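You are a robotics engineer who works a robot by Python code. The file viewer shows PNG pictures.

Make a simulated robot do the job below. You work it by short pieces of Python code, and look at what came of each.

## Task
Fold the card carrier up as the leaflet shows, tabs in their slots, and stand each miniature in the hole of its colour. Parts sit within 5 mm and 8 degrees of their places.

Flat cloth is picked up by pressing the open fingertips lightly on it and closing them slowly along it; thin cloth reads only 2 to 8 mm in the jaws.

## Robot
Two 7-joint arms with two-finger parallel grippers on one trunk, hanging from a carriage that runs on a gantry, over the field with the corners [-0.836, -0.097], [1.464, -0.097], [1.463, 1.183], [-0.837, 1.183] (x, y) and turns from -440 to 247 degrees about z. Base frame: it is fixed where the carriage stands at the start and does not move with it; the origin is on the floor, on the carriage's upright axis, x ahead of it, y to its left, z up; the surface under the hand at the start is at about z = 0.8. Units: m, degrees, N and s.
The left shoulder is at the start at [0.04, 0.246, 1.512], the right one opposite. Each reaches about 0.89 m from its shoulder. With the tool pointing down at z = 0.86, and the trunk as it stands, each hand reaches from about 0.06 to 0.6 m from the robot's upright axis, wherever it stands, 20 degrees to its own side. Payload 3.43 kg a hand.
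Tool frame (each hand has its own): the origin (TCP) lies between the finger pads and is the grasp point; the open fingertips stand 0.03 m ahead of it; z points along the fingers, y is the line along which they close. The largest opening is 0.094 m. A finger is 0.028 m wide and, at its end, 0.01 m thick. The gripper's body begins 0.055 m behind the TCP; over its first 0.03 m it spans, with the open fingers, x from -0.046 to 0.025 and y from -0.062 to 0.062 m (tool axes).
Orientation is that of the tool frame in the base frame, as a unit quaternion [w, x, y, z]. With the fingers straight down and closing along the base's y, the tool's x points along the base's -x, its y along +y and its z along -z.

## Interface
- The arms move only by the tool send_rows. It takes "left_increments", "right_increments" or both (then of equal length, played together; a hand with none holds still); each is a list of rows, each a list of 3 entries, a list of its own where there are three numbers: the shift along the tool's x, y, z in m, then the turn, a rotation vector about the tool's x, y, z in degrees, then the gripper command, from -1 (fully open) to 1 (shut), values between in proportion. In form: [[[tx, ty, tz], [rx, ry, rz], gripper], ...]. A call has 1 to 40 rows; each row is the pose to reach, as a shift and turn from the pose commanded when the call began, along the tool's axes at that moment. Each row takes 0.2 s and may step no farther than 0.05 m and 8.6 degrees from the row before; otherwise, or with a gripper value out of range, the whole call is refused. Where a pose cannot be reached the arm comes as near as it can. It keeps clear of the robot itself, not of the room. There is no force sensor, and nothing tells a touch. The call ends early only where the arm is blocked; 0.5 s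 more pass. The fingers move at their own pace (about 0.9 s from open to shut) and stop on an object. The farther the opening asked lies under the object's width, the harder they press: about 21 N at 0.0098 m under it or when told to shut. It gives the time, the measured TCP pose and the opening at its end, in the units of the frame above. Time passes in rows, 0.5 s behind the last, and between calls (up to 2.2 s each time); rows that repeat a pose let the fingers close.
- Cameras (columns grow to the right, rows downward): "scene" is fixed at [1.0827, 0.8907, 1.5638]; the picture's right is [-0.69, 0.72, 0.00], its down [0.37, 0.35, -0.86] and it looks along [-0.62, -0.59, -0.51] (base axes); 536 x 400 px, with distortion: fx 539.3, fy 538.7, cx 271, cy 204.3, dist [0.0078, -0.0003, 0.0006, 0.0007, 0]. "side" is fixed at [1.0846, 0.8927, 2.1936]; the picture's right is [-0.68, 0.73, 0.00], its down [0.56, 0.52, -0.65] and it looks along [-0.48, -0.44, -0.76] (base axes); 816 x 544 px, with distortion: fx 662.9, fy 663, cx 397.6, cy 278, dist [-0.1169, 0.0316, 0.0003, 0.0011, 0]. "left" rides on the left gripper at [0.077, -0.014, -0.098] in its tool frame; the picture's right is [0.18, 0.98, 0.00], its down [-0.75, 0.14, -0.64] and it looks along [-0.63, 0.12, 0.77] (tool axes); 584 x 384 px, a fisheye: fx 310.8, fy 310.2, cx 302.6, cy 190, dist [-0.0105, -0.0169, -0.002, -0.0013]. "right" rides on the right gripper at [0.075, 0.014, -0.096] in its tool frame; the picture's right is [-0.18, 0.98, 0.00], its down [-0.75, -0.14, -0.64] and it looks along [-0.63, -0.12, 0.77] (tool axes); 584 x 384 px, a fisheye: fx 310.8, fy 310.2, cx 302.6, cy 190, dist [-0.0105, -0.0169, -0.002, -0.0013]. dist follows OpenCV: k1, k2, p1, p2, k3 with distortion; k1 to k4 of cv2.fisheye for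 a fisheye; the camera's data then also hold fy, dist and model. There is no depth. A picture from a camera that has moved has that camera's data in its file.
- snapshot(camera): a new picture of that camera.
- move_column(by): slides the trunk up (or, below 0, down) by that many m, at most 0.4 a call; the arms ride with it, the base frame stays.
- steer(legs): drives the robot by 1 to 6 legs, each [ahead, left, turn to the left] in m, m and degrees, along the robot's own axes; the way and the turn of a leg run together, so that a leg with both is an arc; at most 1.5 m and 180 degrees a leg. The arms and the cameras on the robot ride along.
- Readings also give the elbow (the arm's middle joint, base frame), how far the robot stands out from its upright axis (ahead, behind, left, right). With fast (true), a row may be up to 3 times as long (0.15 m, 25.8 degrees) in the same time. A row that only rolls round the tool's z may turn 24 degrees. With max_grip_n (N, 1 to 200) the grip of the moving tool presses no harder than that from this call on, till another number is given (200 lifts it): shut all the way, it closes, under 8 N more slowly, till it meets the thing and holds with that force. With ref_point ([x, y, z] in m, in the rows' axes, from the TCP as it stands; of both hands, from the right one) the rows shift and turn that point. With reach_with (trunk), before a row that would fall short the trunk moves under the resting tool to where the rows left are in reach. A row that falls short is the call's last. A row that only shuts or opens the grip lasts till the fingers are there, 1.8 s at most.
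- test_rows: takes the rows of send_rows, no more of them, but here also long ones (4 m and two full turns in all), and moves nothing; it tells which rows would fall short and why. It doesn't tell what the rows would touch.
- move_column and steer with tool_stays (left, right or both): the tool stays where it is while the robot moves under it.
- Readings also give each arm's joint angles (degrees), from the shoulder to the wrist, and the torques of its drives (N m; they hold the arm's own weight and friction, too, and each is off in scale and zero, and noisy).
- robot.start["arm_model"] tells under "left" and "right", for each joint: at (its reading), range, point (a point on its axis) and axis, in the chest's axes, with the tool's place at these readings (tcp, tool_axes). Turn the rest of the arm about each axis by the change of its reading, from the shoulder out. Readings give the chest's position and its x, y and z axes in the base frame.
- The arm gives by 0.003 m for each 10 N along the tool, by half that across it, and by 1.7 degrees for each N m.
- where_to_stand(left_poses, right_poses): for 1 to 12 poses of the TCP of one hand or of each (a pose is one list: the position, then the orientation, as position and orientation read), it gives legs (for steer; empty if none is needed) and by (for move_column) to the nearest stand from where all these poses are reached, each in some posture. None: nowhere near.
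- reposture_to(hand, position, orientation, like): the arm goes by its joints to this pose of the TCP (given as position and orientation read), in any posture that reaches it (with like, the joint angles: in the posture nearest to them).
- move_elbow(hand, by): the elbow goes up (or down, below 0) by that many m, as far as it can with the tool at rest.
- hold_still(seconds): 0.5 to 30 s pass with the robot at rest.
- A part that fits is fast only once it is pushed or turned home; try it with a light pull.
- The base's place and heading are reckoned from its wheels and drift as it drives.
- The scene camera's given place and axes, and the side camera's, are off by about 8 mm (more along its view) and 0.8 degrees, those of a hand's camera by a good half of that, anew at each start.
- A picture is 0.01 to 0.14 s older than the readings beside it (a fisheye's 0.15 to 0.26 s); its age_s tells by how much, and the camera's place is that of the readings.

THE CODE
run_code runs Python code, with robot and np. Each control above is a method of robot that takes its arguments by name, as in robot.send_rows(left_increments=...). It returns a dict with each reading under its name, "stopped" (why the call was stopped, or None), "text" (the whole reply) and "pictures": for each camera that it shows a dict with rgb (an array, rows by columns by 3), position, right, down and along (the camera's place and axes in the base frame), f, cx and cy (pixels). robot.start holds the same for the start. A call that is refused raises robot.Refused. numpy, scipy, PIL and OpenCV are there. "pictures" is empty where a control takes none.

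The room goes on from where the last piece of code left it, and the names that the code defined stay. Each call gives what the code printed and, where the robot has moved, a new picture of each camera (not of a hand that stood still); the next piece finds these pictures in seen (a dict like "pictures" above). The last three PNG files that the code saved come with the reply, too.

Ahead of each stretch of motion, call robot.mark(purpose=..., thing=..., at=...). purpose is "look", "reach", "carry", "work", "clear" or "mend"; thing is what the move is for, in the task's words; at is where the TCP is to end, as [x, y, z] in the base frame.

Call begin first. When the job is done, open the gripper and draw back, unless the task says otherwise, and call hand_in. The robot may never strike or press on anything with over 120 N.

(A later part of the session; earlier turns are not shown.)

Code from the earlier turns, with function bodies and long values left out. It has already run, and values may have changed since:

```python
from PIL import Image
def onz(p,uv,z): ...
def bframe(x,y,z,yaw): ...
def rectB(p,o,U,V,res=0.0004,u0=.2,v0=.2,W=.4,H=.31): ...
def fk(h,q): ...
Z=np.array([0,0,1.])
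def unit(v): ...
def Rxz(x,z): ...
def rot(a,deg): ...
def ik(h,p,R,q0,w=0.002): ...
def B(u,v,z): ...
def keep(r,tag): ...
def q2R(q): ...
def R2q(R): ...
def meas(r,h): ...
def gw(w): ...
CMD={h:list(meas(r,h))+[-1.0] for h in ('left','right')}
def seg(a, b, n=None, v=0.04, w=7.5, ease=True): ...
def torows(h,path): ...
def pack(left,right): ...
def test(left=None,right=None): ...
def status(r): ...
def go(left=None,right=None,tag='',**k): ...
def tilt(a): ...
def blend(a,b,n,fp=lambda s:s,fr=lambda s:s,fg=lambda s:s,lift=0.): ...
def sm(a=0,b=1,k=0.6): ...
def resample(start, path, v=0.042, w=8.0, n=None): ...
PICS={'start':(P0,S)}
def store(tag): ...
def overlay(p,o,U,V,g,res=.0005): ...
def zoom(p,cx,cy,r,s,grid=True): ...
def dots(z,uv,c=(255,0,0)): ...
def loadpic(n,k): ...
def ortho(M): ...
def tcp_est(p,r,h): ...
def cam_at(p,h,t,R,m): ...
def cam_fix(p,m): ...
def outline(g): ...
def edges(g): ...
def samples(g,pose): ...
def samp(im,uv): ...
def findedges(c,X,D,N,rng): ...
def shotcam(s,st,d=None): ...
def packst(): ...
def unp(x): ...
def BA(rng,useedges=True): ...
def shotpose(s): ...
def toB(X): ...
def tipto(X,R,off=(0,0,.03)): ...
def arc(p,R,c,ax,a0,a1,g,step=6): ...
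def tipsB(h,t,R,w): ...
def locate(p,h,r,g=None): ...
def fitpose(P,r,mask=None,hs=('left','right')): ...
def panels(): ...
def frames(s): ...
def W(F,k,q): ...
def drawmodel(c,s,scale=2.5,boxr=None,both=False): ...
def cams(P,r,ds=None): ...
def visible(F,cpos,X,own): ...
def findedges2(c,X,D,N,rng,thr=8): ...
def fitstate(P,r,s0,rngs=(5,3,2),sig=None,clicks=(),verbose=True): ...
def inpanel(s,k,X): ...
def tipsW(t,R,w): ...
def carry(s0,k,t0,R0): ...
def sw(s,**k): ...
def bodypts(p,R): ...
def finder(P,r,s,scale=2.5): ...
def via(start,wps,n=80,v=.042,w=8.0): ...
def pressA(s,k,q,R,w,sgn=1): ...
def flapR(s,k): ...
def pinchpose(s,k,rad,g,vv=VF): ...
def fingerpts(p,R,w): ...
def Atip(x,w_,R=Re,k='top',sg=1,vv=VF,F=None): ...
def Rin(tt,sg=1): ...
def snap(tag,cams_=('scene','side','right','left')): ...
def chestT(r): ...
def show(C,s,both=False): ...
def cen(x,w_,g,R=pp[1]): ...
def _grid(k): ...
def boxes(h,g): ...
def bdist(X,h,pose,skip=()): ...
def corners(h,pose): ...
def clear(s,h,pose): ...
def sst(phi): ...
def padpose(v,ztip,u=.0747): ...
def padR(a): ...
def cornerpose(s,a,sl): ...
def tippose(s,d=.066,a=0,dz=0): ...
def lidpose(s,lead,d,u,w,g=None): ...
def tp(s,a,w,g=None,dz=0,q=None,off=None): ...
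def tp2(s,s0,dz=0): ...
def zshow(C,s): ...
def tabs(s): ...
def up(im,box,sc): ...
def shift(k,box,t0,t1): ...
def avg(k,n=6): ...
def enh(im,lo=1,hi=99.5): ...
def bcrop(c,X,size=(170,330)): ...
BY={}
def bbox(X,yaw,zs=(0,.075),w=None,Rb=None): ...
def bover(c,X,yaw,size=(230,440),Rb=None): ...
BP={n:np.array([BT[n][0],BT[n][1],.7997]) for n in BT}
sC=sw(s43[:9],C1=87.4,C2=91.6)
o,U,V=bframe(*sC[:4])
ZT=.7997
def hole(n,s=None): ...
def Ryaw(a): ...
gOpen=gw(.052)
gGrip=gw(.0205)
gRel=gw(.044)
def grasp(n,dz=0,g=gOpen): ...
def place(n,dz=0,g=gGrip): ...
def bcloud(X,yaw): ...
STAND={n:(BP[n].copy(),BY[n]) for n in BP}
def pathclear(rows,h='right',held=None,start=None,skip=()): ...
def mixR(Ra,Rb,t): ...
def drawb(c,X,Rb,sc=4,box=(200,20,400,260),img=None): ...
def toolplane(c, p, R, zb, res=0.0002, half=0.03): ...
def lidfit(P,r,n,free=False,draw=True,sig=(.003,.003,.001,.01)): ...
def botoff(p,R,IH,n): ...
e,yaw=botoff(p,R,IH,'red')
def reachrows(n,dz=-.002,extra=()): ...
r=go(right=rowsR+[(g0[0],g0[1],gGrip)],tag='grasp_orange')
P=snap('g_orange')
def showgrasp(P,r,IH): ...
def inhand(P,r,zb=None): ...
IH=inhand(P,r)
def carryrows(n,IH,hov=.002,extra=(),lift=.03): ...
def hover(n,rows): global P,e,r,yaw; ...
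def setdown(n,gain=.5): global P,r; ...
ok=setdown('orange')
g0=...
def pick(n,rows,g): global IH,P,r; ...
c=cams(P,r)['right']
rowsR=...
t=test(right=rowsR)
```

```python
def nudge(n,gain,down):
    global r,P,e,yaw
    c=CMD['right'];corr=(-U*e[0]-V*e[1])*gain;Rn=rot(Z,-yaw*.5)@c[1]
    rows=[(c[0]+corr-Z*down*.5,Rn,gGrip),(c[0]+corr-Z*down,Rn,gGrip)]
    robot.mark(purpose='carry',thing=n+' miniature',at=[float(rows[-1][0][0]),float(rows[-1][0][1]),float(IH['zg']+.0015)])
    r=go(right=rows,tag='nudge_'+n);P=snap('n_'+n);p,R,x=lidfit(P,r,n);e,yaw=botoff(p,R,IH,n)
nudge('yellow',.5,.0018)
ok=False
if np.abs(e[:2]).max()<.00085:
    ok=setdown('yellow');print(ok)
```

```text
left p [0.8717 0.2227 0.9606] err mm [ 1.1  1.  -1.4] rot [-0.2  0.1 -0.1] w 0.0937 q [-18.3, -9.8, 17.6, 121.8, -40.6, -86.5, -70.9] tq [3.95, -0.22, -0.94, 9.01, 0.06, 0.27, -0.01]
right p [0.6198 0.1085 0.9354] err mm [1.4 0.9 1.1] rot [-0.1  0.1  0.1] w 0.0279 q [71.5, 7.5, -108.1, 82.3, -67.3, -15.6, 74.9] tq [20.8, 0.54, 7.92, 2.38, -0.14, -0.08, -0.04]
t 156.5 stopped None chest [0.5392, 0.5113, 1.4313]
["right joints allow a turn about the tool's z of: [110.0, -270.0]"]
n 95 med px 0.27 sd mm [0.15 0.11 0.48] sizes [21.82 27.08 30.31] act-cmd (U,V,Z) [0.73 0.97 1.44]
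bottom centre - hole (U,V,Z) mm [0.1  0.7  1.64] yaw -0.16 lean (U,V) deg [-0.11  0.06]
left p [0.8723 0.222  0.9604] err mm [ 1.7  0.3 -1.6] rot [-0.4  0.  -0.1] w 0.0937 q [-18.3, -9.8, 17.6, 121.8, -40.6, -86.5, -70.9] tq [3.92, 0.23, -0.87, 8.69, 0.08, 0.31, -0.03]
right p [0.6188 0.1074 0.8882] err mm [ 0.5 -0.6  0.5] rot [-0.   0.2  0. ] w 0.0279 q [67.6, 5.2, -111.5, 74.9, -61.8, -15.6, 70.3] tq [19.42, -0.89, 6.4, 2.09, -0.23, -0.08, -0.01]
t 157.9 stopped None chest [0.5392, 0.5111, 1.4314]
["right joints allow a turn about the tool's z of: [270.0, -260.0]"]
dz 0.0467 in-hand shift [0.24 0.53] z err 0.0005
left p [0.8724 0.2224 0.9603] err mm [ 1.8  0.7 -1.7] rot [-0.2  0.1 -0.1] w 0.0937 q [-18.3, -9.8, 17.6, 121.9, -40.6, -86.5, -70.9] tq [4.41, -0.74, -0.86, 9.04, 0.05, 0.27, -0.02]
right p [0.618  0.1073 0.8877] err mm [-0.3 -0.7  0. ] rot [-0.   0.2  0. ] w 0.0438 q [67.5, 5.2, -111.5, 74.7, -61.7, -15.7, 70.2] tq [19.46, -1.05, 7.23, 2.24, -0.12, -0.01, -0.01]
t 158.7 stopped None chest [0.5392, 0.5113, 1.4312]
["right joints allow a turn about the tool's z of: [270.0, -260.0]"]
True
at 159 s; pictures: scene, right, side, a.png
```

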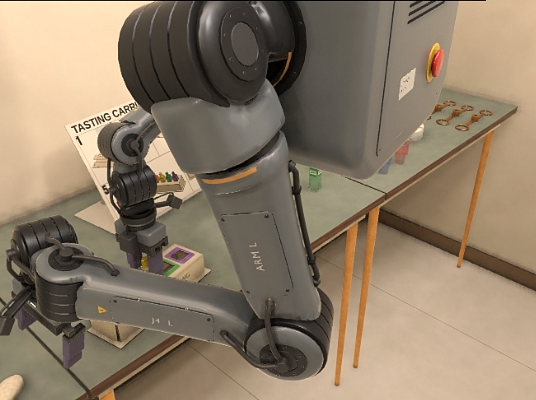

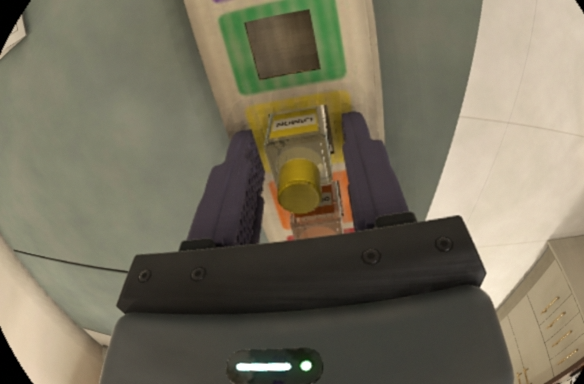

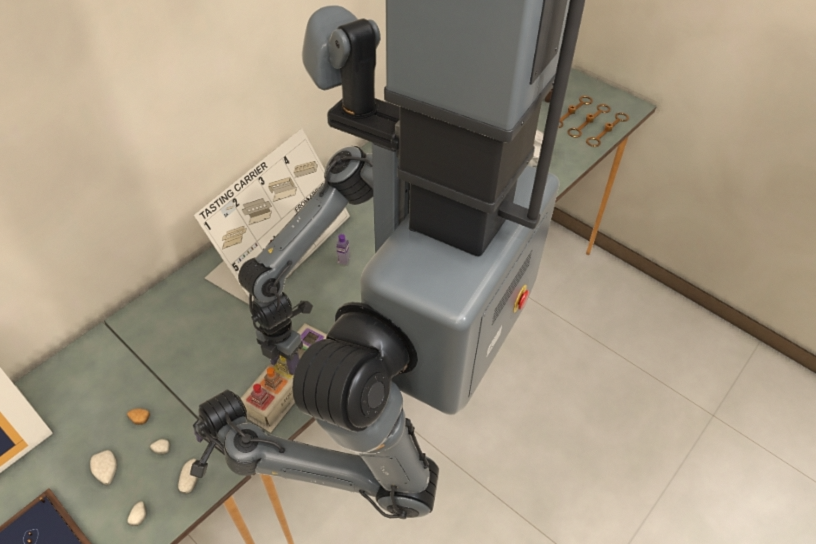

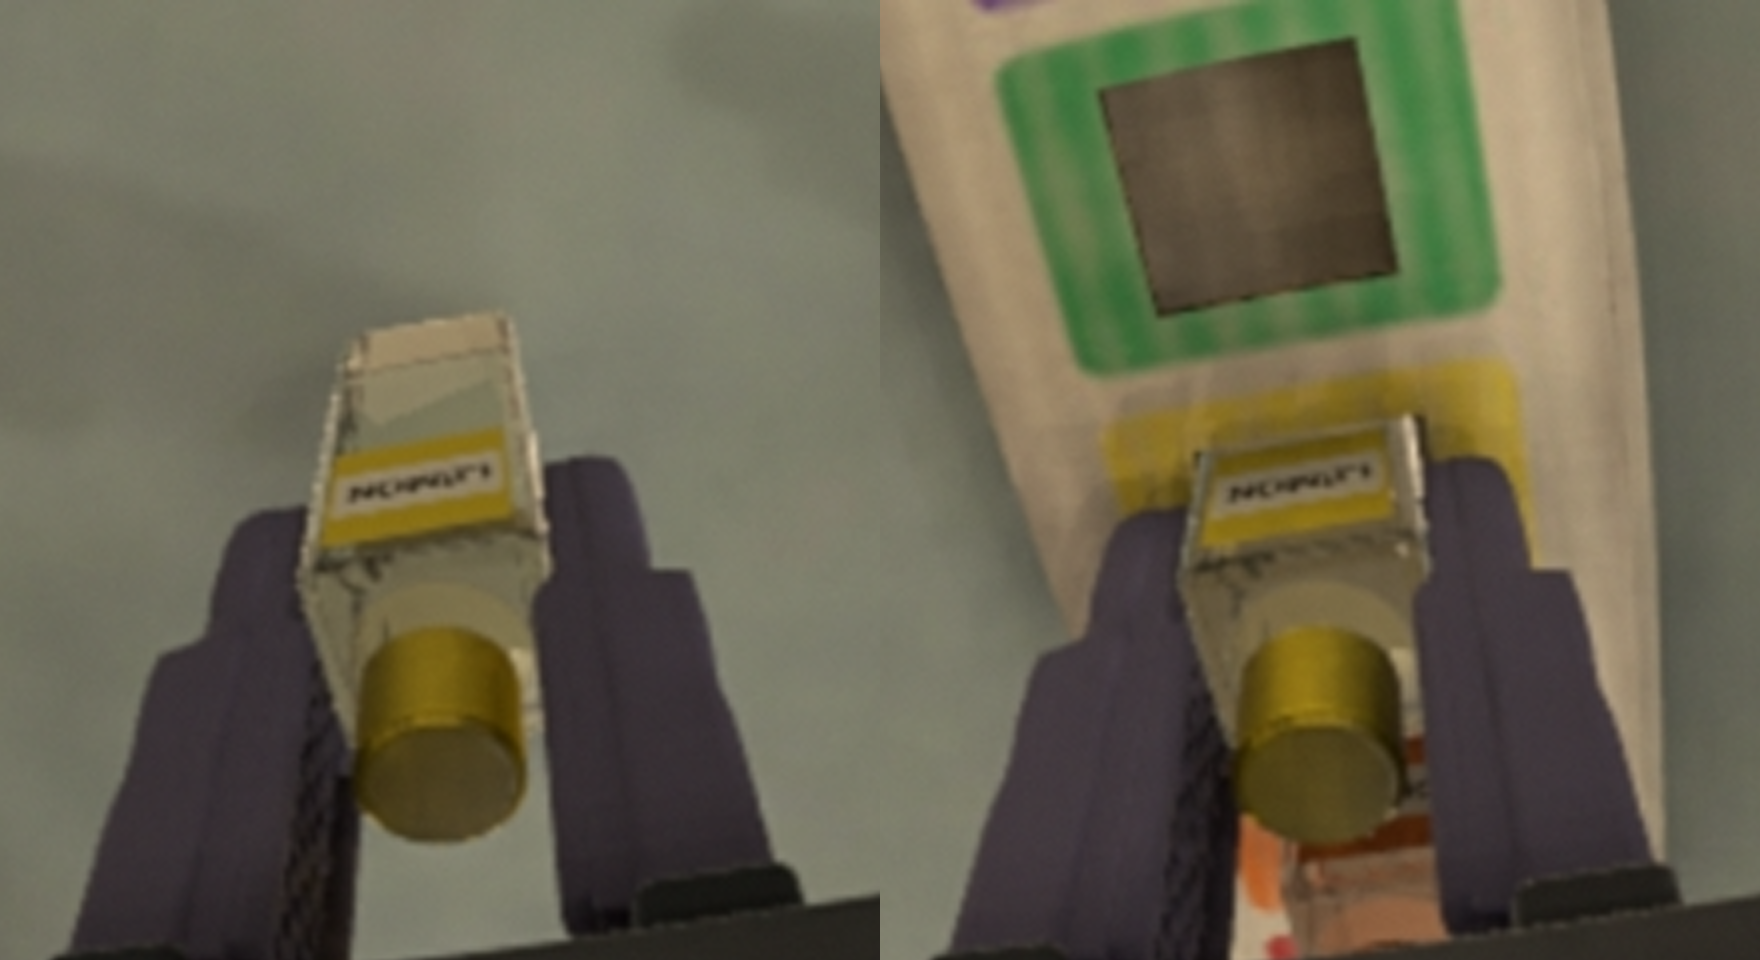

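```python
p,R,x=lidfit(P,r,'yellow',draw=False)
BP['green'][1]+=.0005;STAND['green']=(BP['green'].copy(),BY['green'])
rowsR,g0=reachrows('green');pathclear(rowsR);t=test(right=rowsR)
if 'every row' in t['text']: pick('green',rowsR,g0)
```

```text
n 68 med px 0.22 sd mm [0.1  0.16 0.34] sizes [21.8  27.09 30.31] act-cmd (U,V,Z) [-0.16  1.81 -0.73]
15 rows; clearances mm {'green': (12, 14), 'red': (69, 0), 'orange': (29, 0), 'yellow': (9, 0), 'carrier': (13, 0), 'table': (53, 14)}
every row is in reach
left p [0.8724 0.2224 0.9603] err mm [ 1.8  0.7 -1.7] rot [-0.4  0.  -0.1] w 0.0937 q [-18.1, -10.3, 18.0, 122.1, -41.2, -86.9, -71.0] tq [4.07, -0.26, -0.75, 8.99, 0.05, 0.25, -0.02]
right p [0.0132 0.0665 0.8858] err mm [-0.8  2.2  1.9] rot [-0.3 -0.3  0.2] w 0.028 q [70.6, 73.7, -124.0, 75.7, -37.0, 6.1, 8.4] tq [10.79, 6.9, 4.89, -1.17, -0.21, 0.07, 0.0]
t 164.0 stopped None chest [0.5396, 0.5096, 1.4296]
["right joints allow a turn about the tool's z of: [170.0, -180.0]"]
near edge x [14.26 14.38 14.23] y -14.15 14.28 width 28.42 zb 86.1
at 164 s; pictures: scene, right, side, a.png
```

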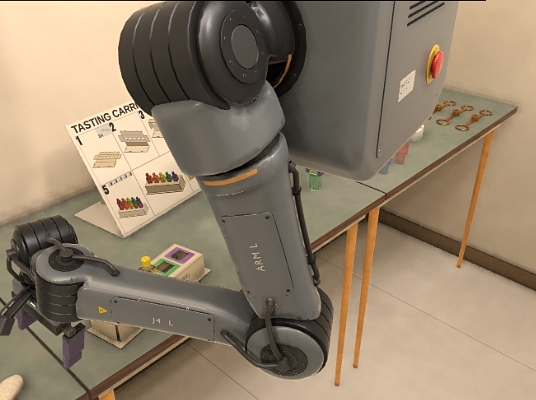

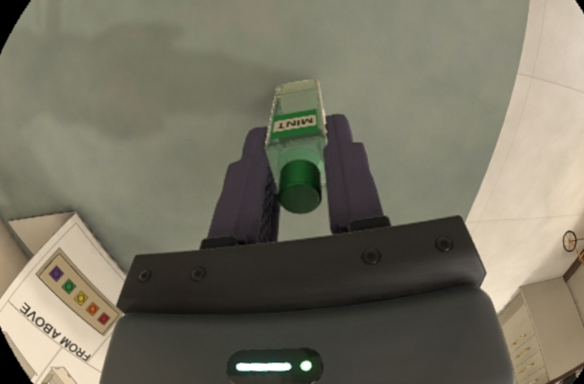

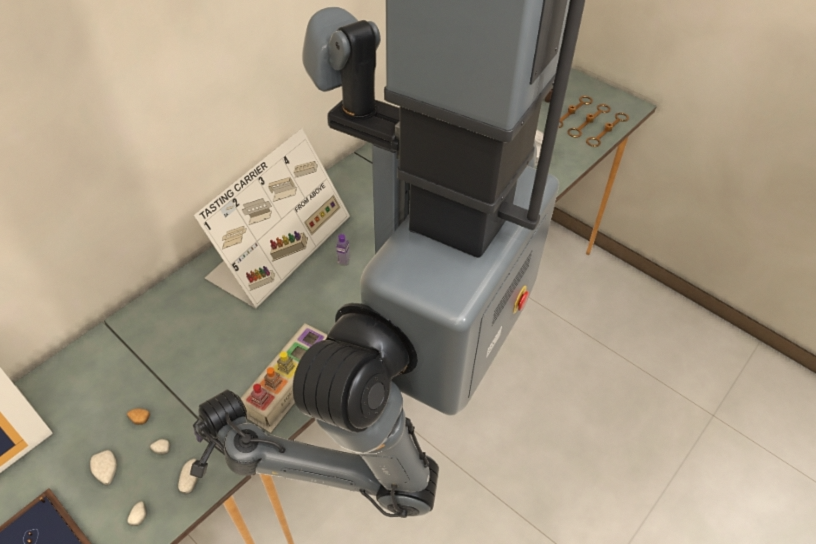

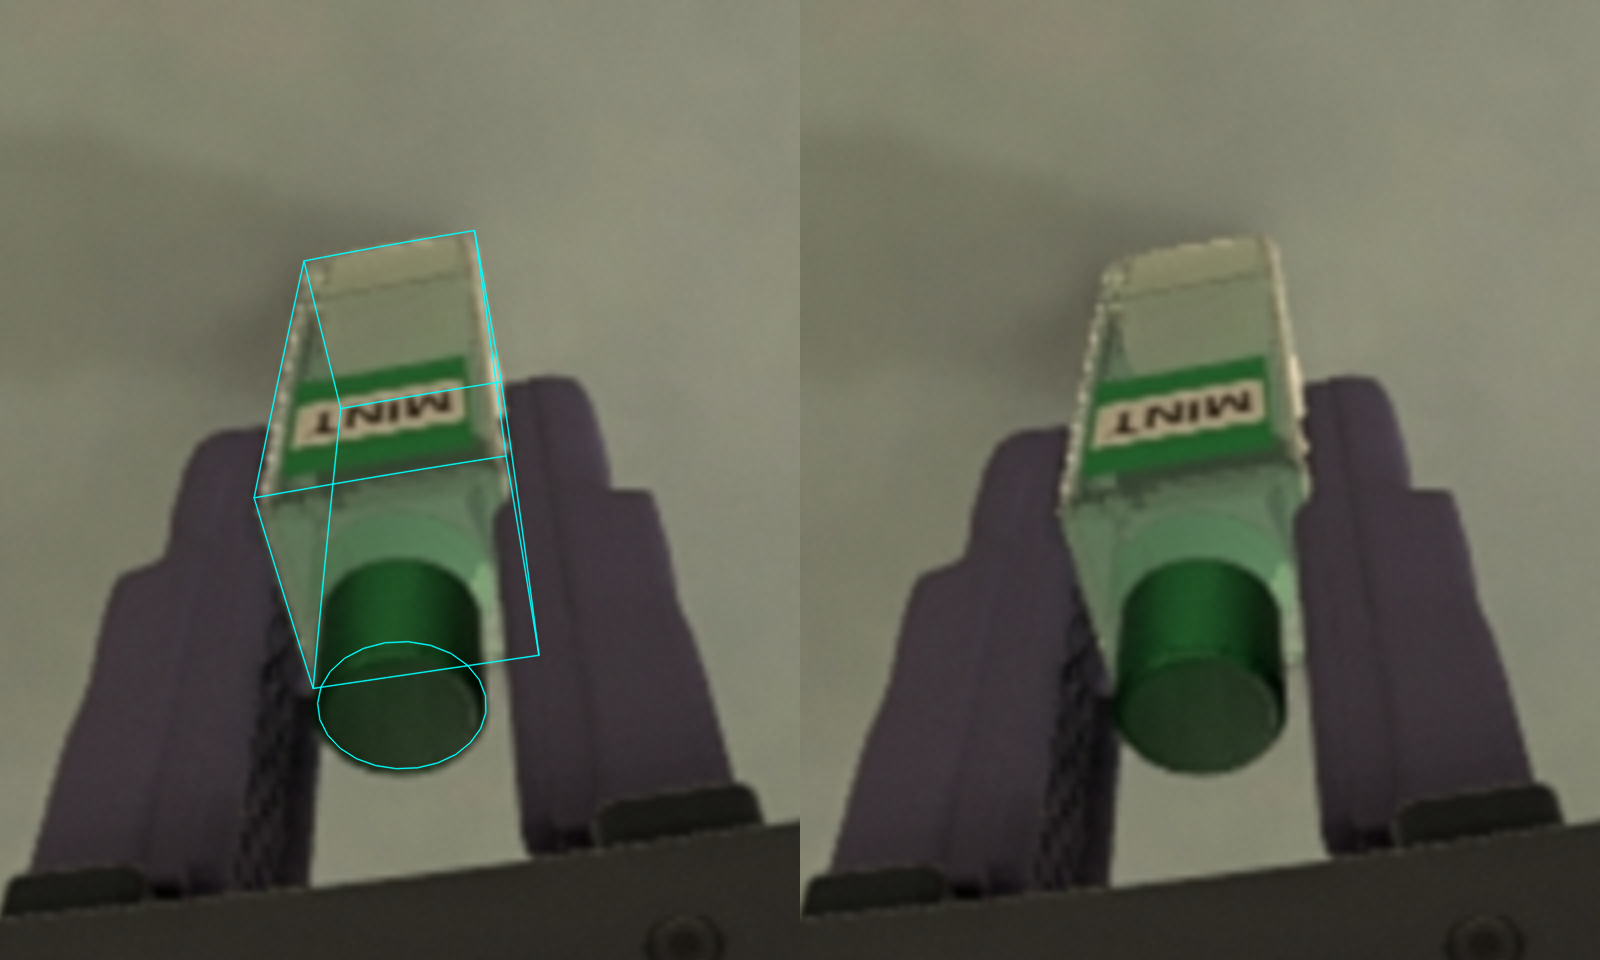

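```python
IH['y']=.0003;OFF=U*.0002+V*.0009
del STAND['green']
rowsR=carryrows('green',IH);pathclear(rowsR,held='green')
t=test(right=rowsR)
if 'every row' in t['text']: hover('green',rowsR)
```

```text
15 rows; clearances mm {'orange': (72, 13), 'yellow': (22, 13), 'carrier': (3, 14), 'table': (61, 0)}
every row is in reach
left p [0.8724 0.2224 0.9603] err mm [ 1.8  0.7 -1.7] rot [-0.2  0.1 -0.1] w 0.0937 q [-18.2, -10.0, 17.8, 121.9, -41.2, -86.6, -70.6] tq [4.23, -0.2, -1.02, 8.83, 0.1, 0.25, 0.03]
right p [0.5701 0.1006 0.9378] err mm [0.8 2.4 2.1] rot [-0.3 -0.  -0.1] w 0.028 q [72.1, 15.7, -108.6, 89.4, -66.3, -17.3, 73.7] tq [21.37, 0.11, 7.72, 1.84, -0.37, -0.11, -0.04]
t 167.6 stopped None chest [0.539, 0.5095, 1.4325]
["right joints allow a turn about the tool's z of: [110.0, -260.0]"]
n 98 med px 0.22 sd mm [0.13 0.11 0.45] sizes [21.82 27.08 30.32] act-cmd (U,V,Z) [ 0.42 -0.17  0.87]
bottom centre - hole (U,V,Z) mm [ 0.2  -0.7   2.87] yaw -0.45 lean (U,V) deg [0.22 0.1 ]
in-hand shift px [ 0.08 -0.03]
at 168 s; pictures: scene, right, side, a.png
```

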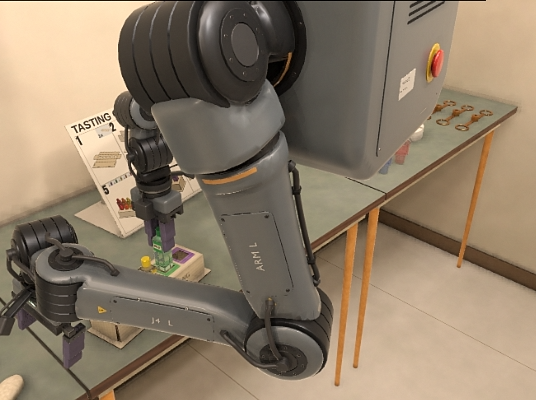

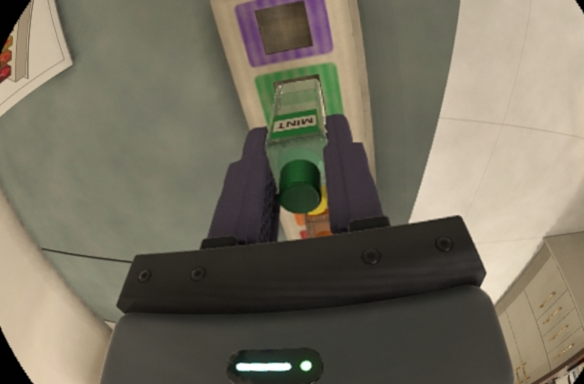

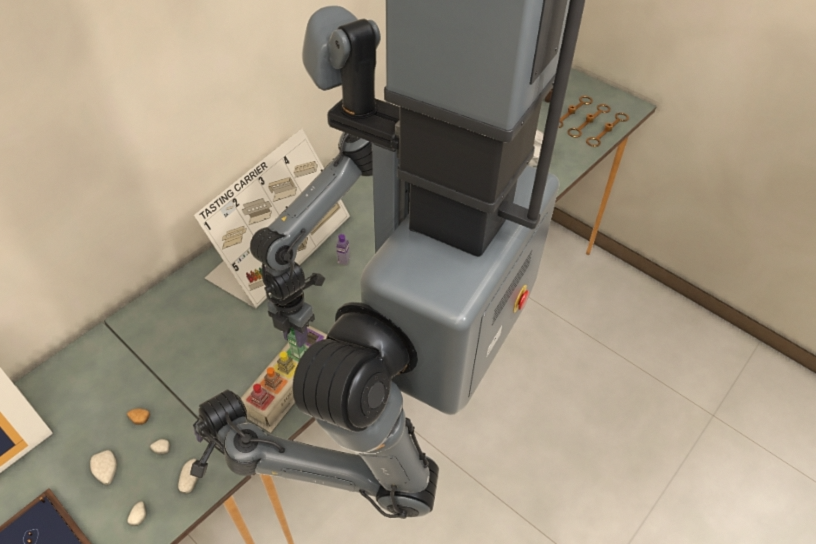

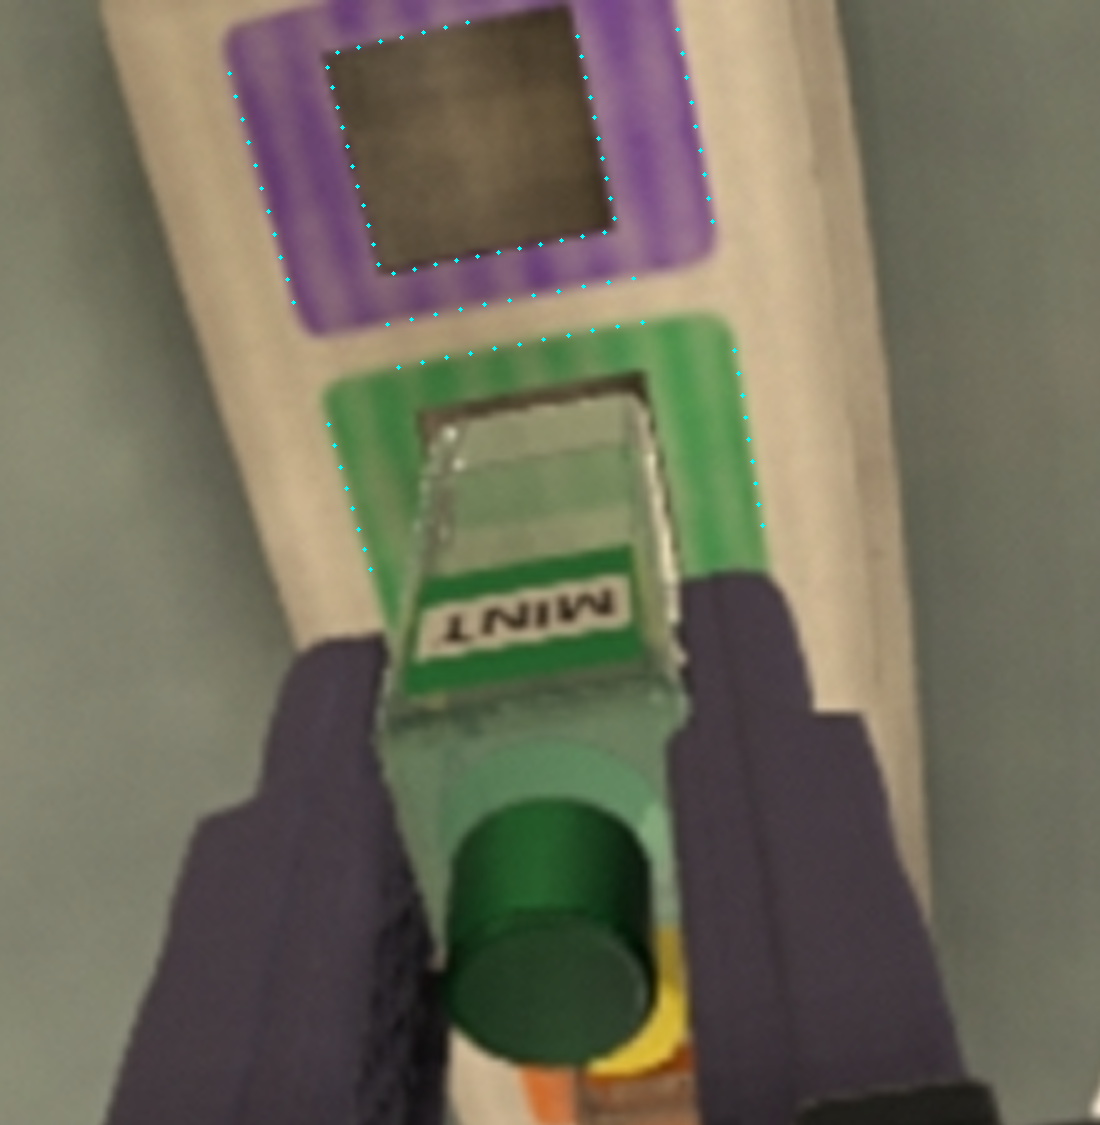

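```python
ok=setdown('green',gain=.3);print(ok)
if ok:
    p,R,x=lidfit(P,r,'green',draw=False)
    c=CMD['right'];g0=grasp('purple',-.002)
    rowsR=via(c,[(c[0]-U*.035+Z*.018,c[1],gOpen),(c[0]-U*.12+V*.02+Z*.038,mixR(c[1],g0[1],.3),gOpen),(g0[0]-g0[1][:,0]*.06+Z*.043,g0[1],gOpen),(g0[0]-g0[1][:,0]*.010+Z*.026,g0[1],gOpen),g0],v=.046)
    pathclear(rowsR);t=test(right=rowsR)
    cs=cams(*PICS['start'])['side'];print('leaflet foot',onz(cs,[[256,306],[350,218]],ZT))
```

```text
left p [0.8725 0.2224 0.9604] err mm [ 1.9  0.7 -1.6] rot [-0.4  0.  -0.1] w 0.0937 q [-18.2, -10.2, 17.9, 122.0, -41.2, -86.8, -70.8] tq [4.1, -0.27, -0.95, 8.67, 0.09, 0.31, -0.02]
right p [0.5682 0.1    0.8876] err mm [-1.1  2.   0.3] rot [-0.5  0.1  0.2] w 0.028 q [68.4, 13.5, -112.1, 82.2, -60.3, -17.6, 68.5] tq [19.88, 0.1, 7.5, 2.22, -0.24, -0.1, -0.03]
t 169.0 stopped None chest [0.5387, 0.5099, 1.4302]
["right joints allow a turn about the tool's z of: [130.0, -260.0]"]
dz 0.0485 in-hand shift [0.07 0.26] z err 0.0003
left p [0.8724 0.2224 0.9603] err mm [ 1.8  0.7 -1.7] rot [-0.2  0.1 -0.1] w 0.0937 q [-18.2, -10.2, 17.9, 122.0, -41.2, -86.8, -70.8] tq [3.86, -0.2, -0.93, 8.88, 0.07, 0.27, -0.04]
right p [0.5682 0.1    0.8876] err mm [-1.1  2.   0.3] rot [-0.5  0.1  0. ] w 0.044 q [68.4, 13.5, -112.0, 82.2, -60.3, -17.6, 68.5] tq [19.74, -0.26, 7.12, 1.91, -0.15, 0.03, 0.02]
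t 169.7 stopped None chest [0.5387, 0.5099, 1.4302]
["right joints allow a turn about the tool's z of: [130.0, -260.0]"]
True
n 69 med px 0.27 sd mm [0.11 0.17 0.36] sizes [21.81 27.08 30.3 ] act-cmd (U,V,Z) [-0.06  0.51  0.67]
10 rows; clearances mm {'purple': (12, 8), 'orange': (69, 0), 'yellow': (29, 0), 'green': (9, 0), 'carrier': (13, 0), 'table': (53, 9)}
every row is in reach
leaflet foot [[ 0.5277 -0.1235  0.7997]
 [ 0.1236 -0.1754  0.7997]]
at 170 s; pictures: scene, right, side, a.png
```

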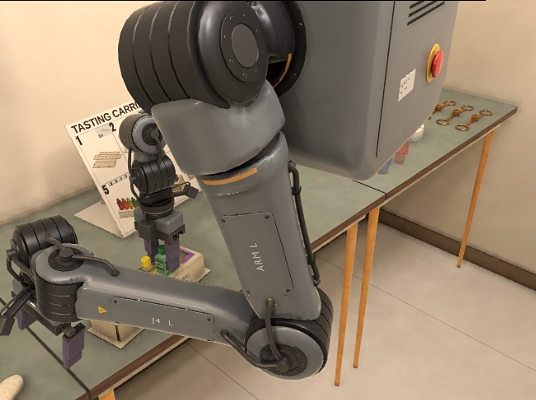

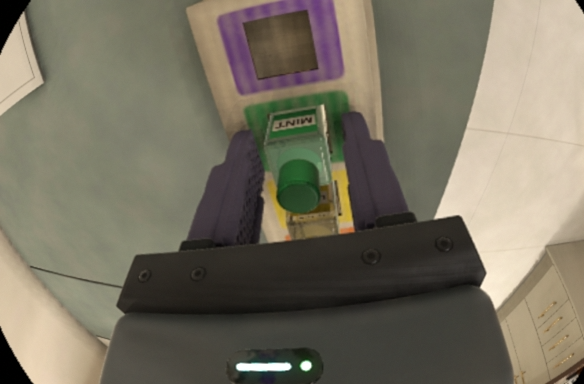

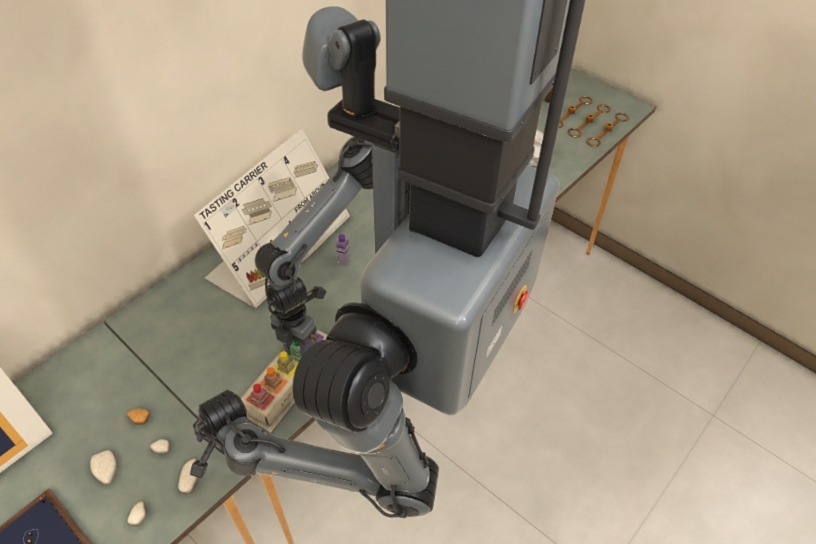

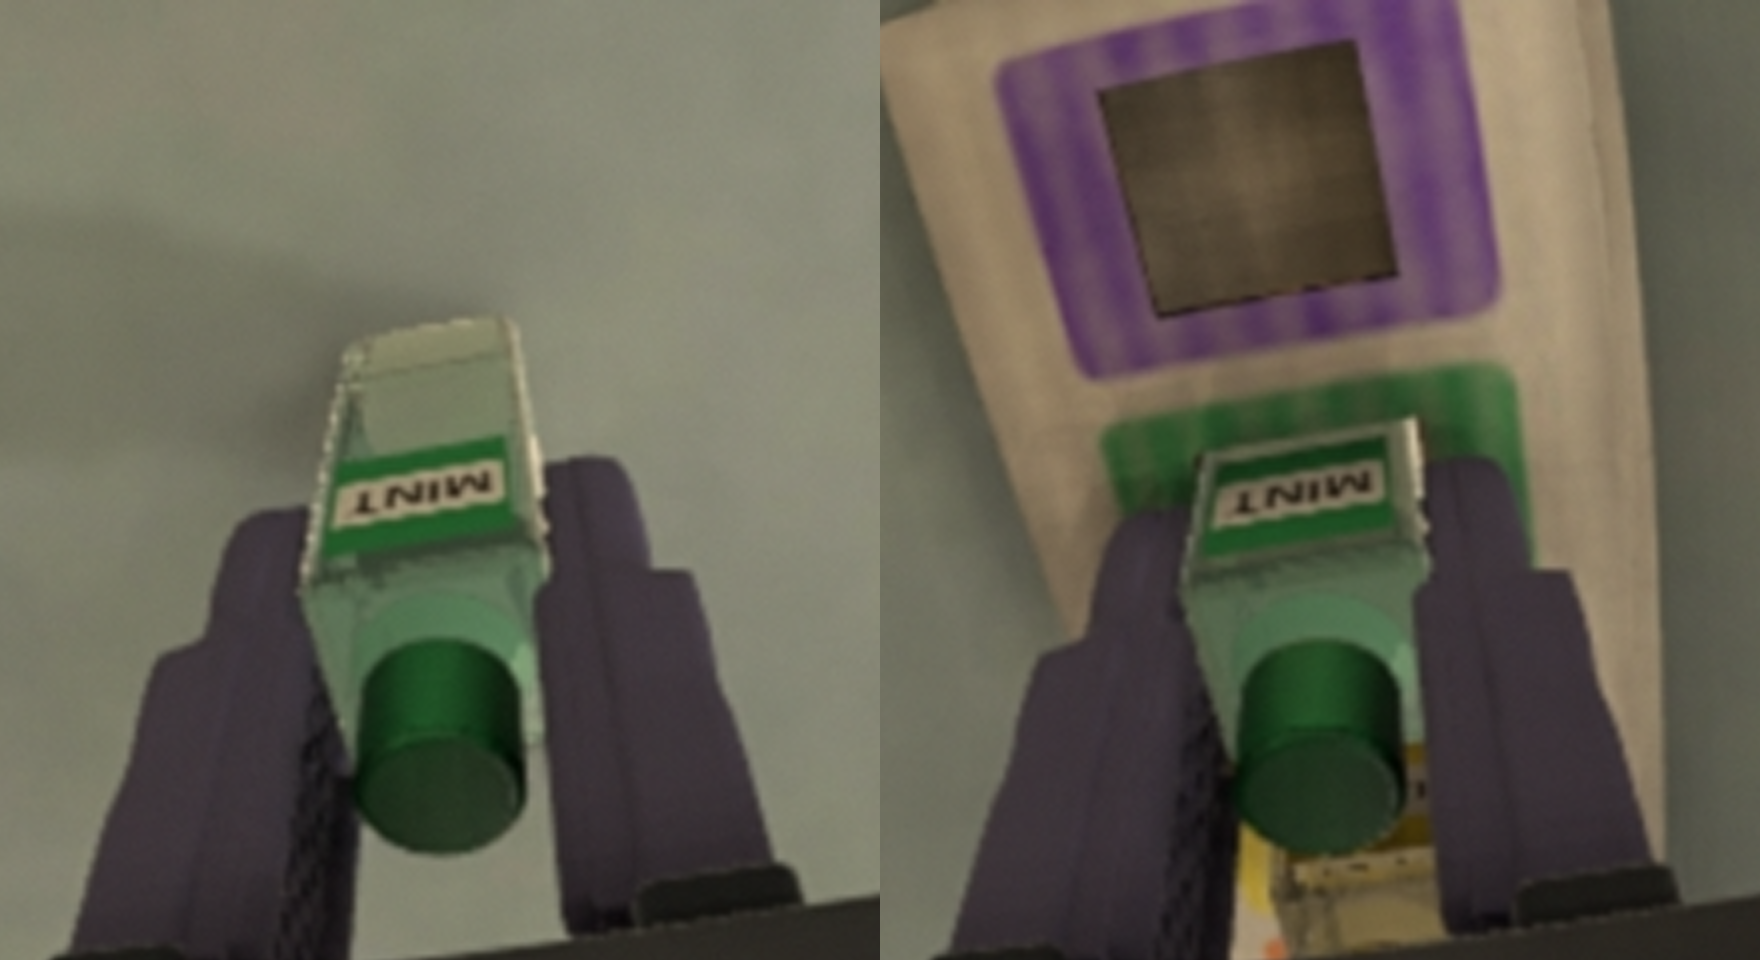

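```python
pick('purple',rowsR,g0)
```

```text
left p [0.8724 0.2224 0.9603] err mm [ 1.8  0.7 -1.7] rot [-0.2  0.1 -0.1] w 0.0937 q [-18.2, -10.0, 17.8, 121.9, -41.2, -86.6, -70.6] tq [4.05, -0.06, -0.94, 8.87, 0.09, 0.26, -0.01]
right p [ 0.2531 -0.0687  0.8882] err mm [-2.3  0.9  4.3] rot [ 0.1  0.1 -0.2] w 0.0276 q [74.8, 41.2, -121.5, 64.9, -47.4, 5.6, 14.8] tq [20.75, 3.73, 6.06, -0.43, -0.17, -0.12, 0.01]
t 174.0 stopped None chest [0.5391, 0.5105, 1.4316]
["right joints allow a turn about the tool's z of: [180.0, -200.0]"]
near edge x [12.51 12.84 12.76] y -13.93 14.48 width 28.4 zb 88.7
at 174 s; pictures: scene, right, side, a.png
```

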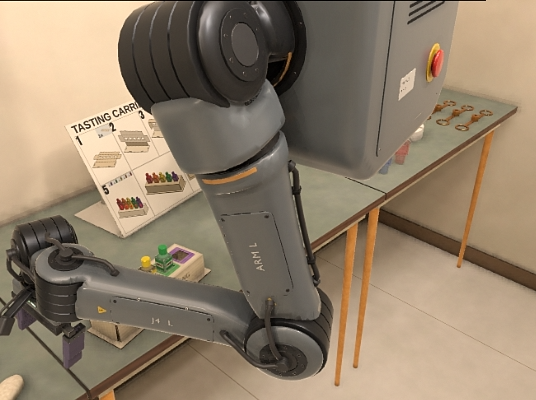

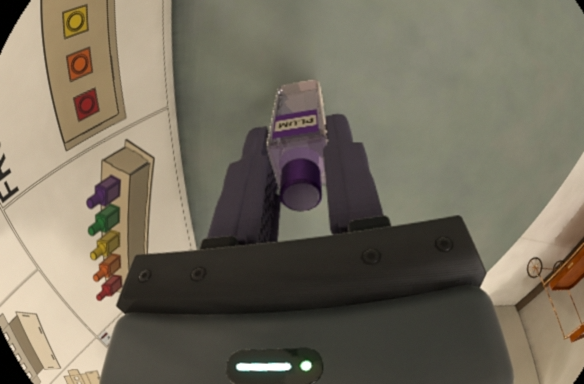

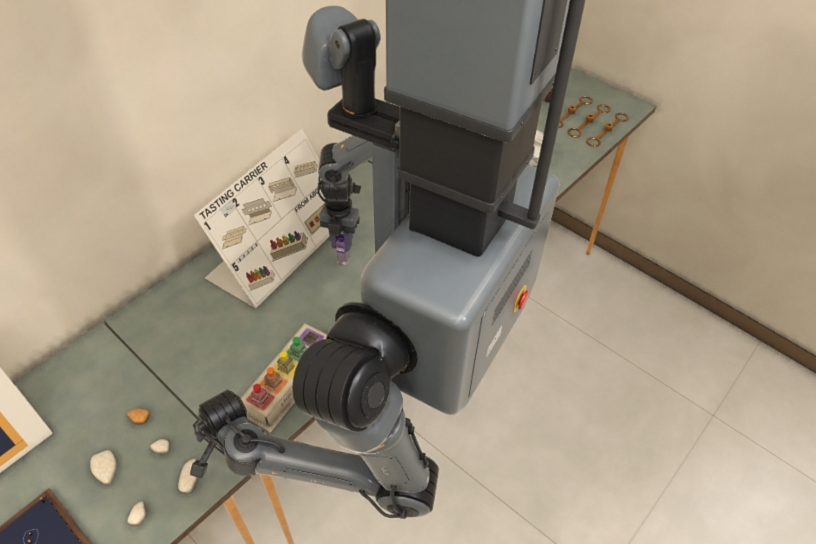

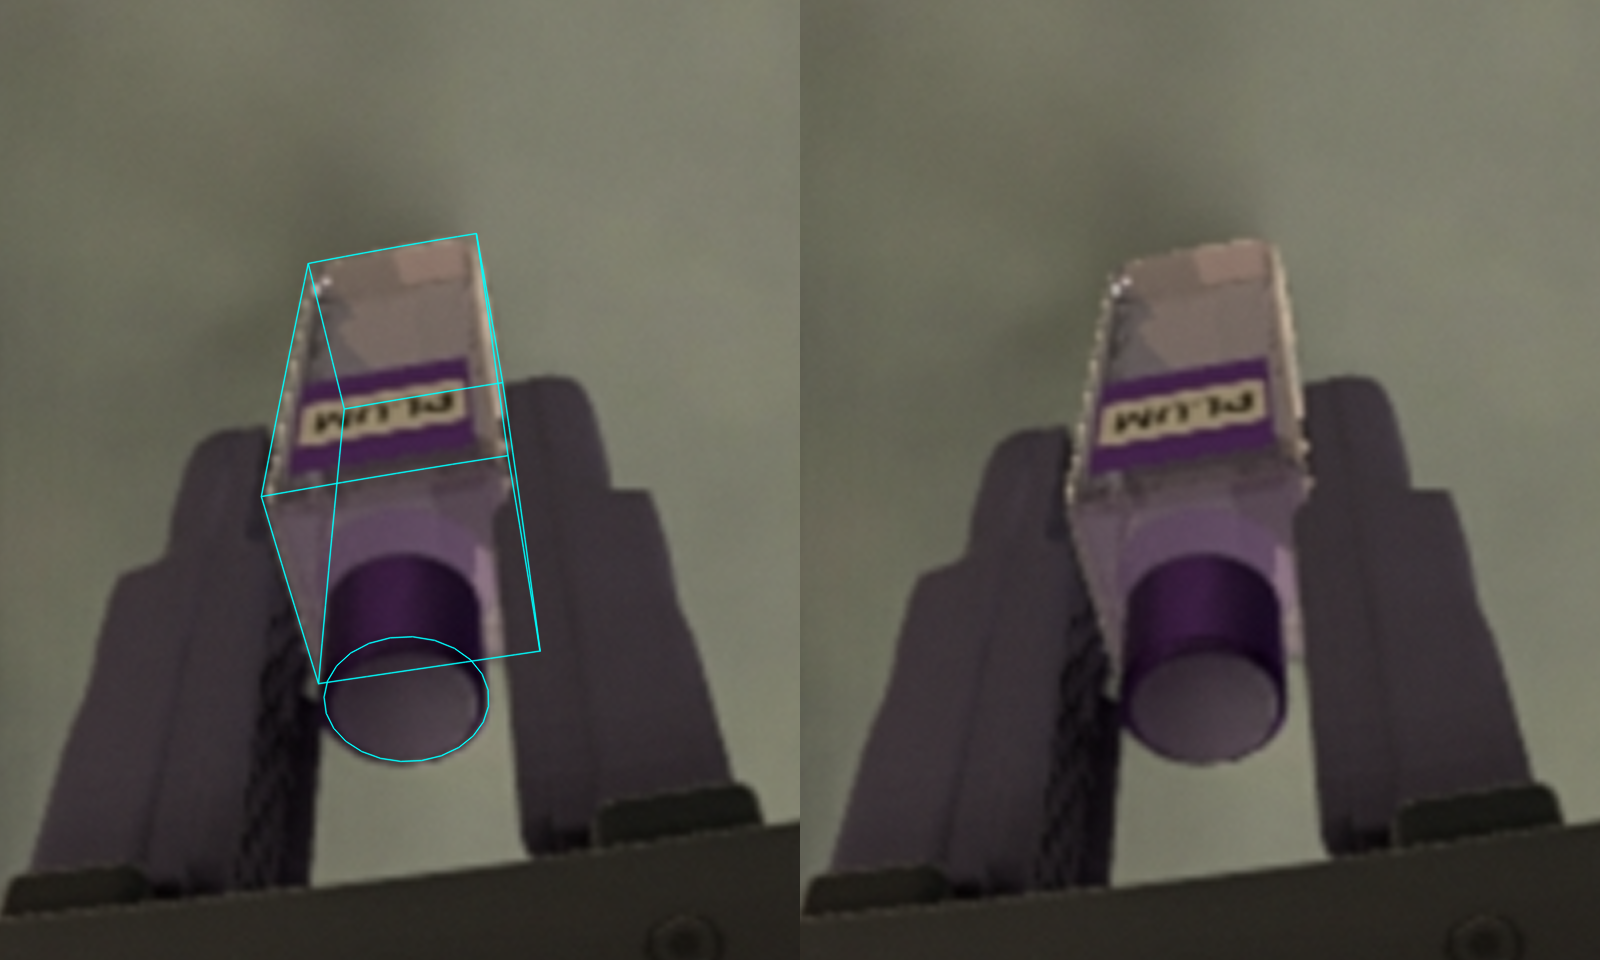

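```python
OFF=U*.0001+V*.0005
STAND.pop('purple',None)
rowsR=carryrows('purple',IH)
for q in rowsR: print(np.round(q[0],4))
print(pathclear(rowsR,held='purple'))
print(test(right=rowsR))
```

```text
[ 0.2576 -0.0683  0.9055]
[ 0.2818 -0.0539  0.9365]
[ 0.3167 -0.0331  0.9518]
[ 0.3536 -0.011   0.9586]
[0.391  0.0113 0.9606]
[0.4285 0.0336 0.9618]
[0.4659 0.056  0.9623]
[0.5021 0.0776 0.9533]
[0.5192 0.0878 0.9444]
[0.5192 0.0878 0.9384]
10 rows; clearances mm {'yellow': (73, 8), 'green': (23, 8), 'carrier': (6, 9), 'table': (60, 0)}
None
every row is in reach
{'stopped': None, 'text': 'every row is in reach', 'every row is in reach': '', 'pictures': {}}
at 174 s; pictures: scene, side
```

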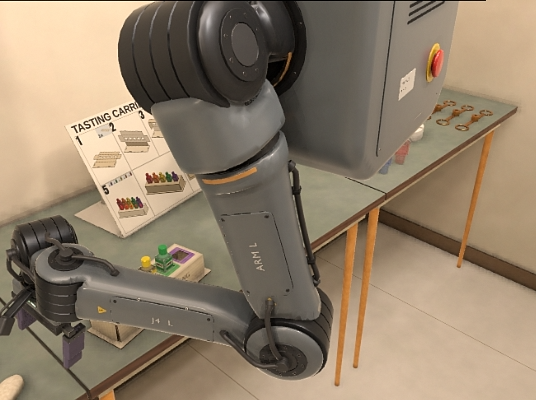

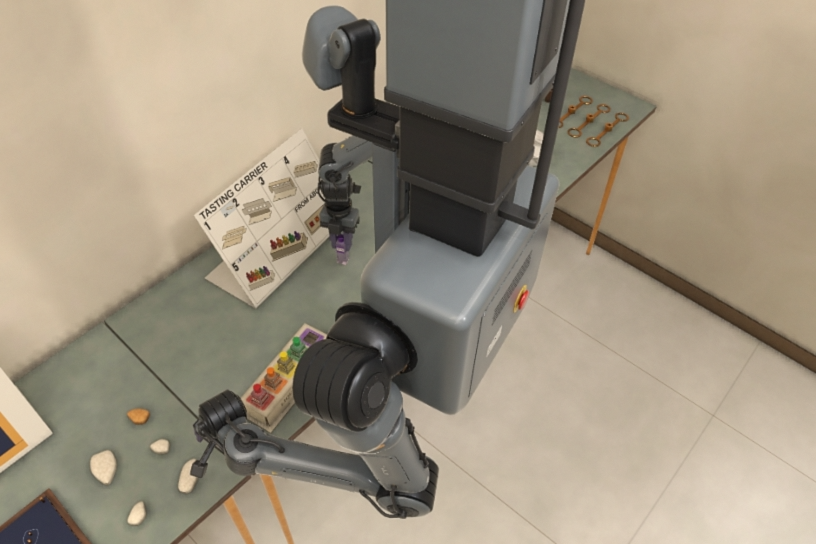

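```python
hover('purple',rowsR)
print(r['stopped'], r['right_position'])
```

```text
left p [0.8723 0.2225 0.9603] err mm [ 1.7  0.8 -1.7] rot [-0.2  0.1 -0.1] w 0.0937 q [-18.3, -9.8, 17.7, 121.8, -41.2, -86.5, -70.5] tq [4.49, -0.64, -0.84, 8.7, 0.02, 0.33, -0.01]
right p [0.5174 0.0904 0.9388] err mm [-1.8  2.6  0.4] rot [-0.2  0.1  0.1] w 0.0276 q [74.4, 23.6, -111.5, 94.9, -63.3, -16.8, 70.5] tq [19.9, 0.62, 8.16, 2.2, -0.07, -0.07, -0.02]
t 176.4 stopped None chest [0.539, 0.5105, 1.4321]
["right joints allow a turn about the tool's z of: [110.0, -260.0]"]
n 27 med px 0.19 sd mm [0.26 0.12 0.7 ] sizes [21.81 27.06 30.3 ] act-cmd (U,V,Z) [ 0.02 -0.02  1.2 ]
bottom centre - hole (U,V,Z) mm [-0.11 -0.26  3.19] yaw -0.03 lean (U,V) deg [ 0.05 -0.24]
in-hand shift px [ 0.16 -0.03]
None [0.5174, 0.0904, 0.9388]
at 176 s; pictures: scene, right, side, a.png
```

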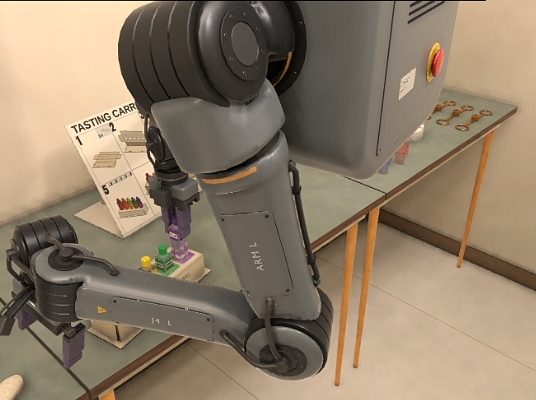

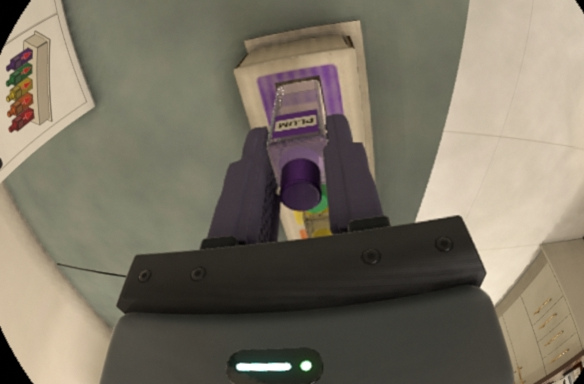

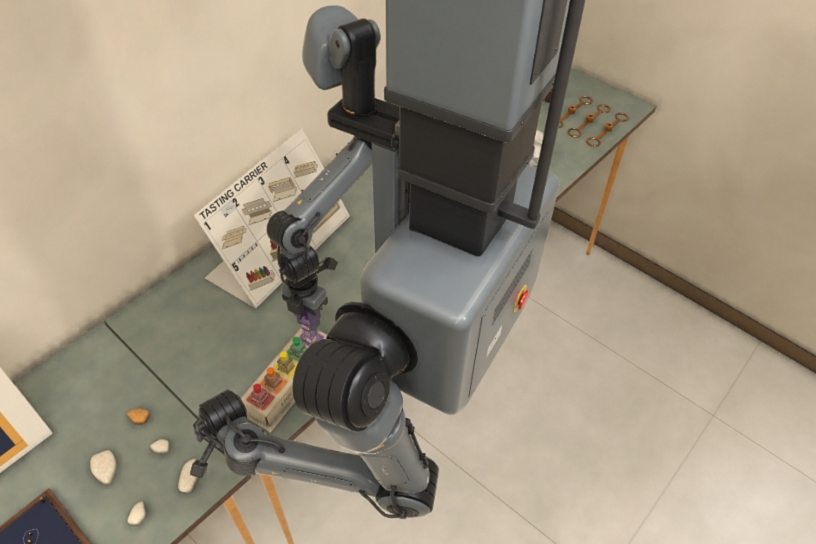

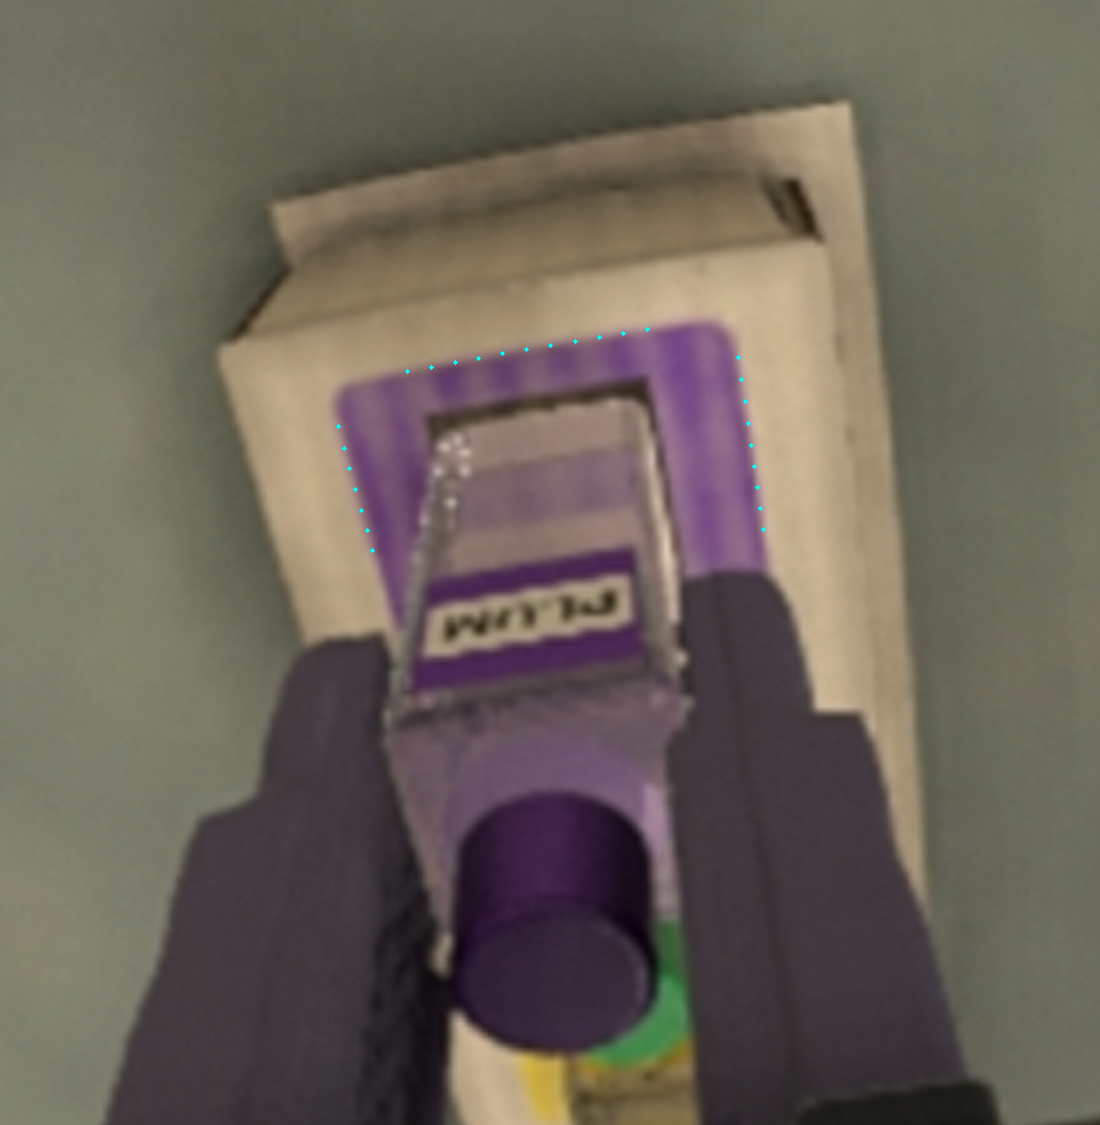

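```python
ok=setdown('purple',gain=.4);print(ok)
```

```text
left p [0.8724 0.2222 0.9604] err mm [ 1.8  0.5 -1.6] rot [-0.4  0.  -0.1] w 0.0937 q [-18.3, -9.8, 17.7, 121.8, -41.2, -86.5, -70.4] tq [3.95, -0.05, -0.95, 8.5, 0.08, 0.29, -0.05]
right p [0.5192 0.0884 0.8911] err mm [-0.   0.7  1.2] rot [-0.2  0.1  0.2] w 0.0276 q [69.5, 21.1, -113.2, 87.4, -58.4, -17.9, 65.6] tq [18.81, 0.95, 7.11, 2.09, -0.07, 0.02, 0.03]
t 177.7 stopped None chest [0.5397, 0.5088, 1.4313]
["right joints allow a turn about the tool's z of: [120.0, -250.0]"]
dz 0.0485 in-hand shift [0.03 0.26] z err 0.0012
left p [0.8725 0.2225 0.9602] err mm [ 1.9  0.8 -1.8] rot [-0.2  0.1 -0.1] w 0.0937 q [-18.3, -9.8, 17.7, 121.8, -41.2, -86.5, -70.5] tq [4.39, -0.78, -0.75, 9.28, 0.04, 0.23, -0.07]
right p [0.519  0.0886 0.8902] err mm [-0.2  0.9  0.3] rot [-0.2  0.1  0.2] w 0.0438 q [69.4, 21.1, -113.2, 87.2, -58.3, -17.9, 65.4] tq [18.74, 0.46, 7.05, 2.44, -0.1, -0.15, 0.03]
t 178.2 stopped None chest [0.5398, 0.5089, 1.4311]
["right joints allow a turn about the tool's z of: [120.0, -250.0]"]
True
at 178 s; pictures: scene, right, side, a.png
```

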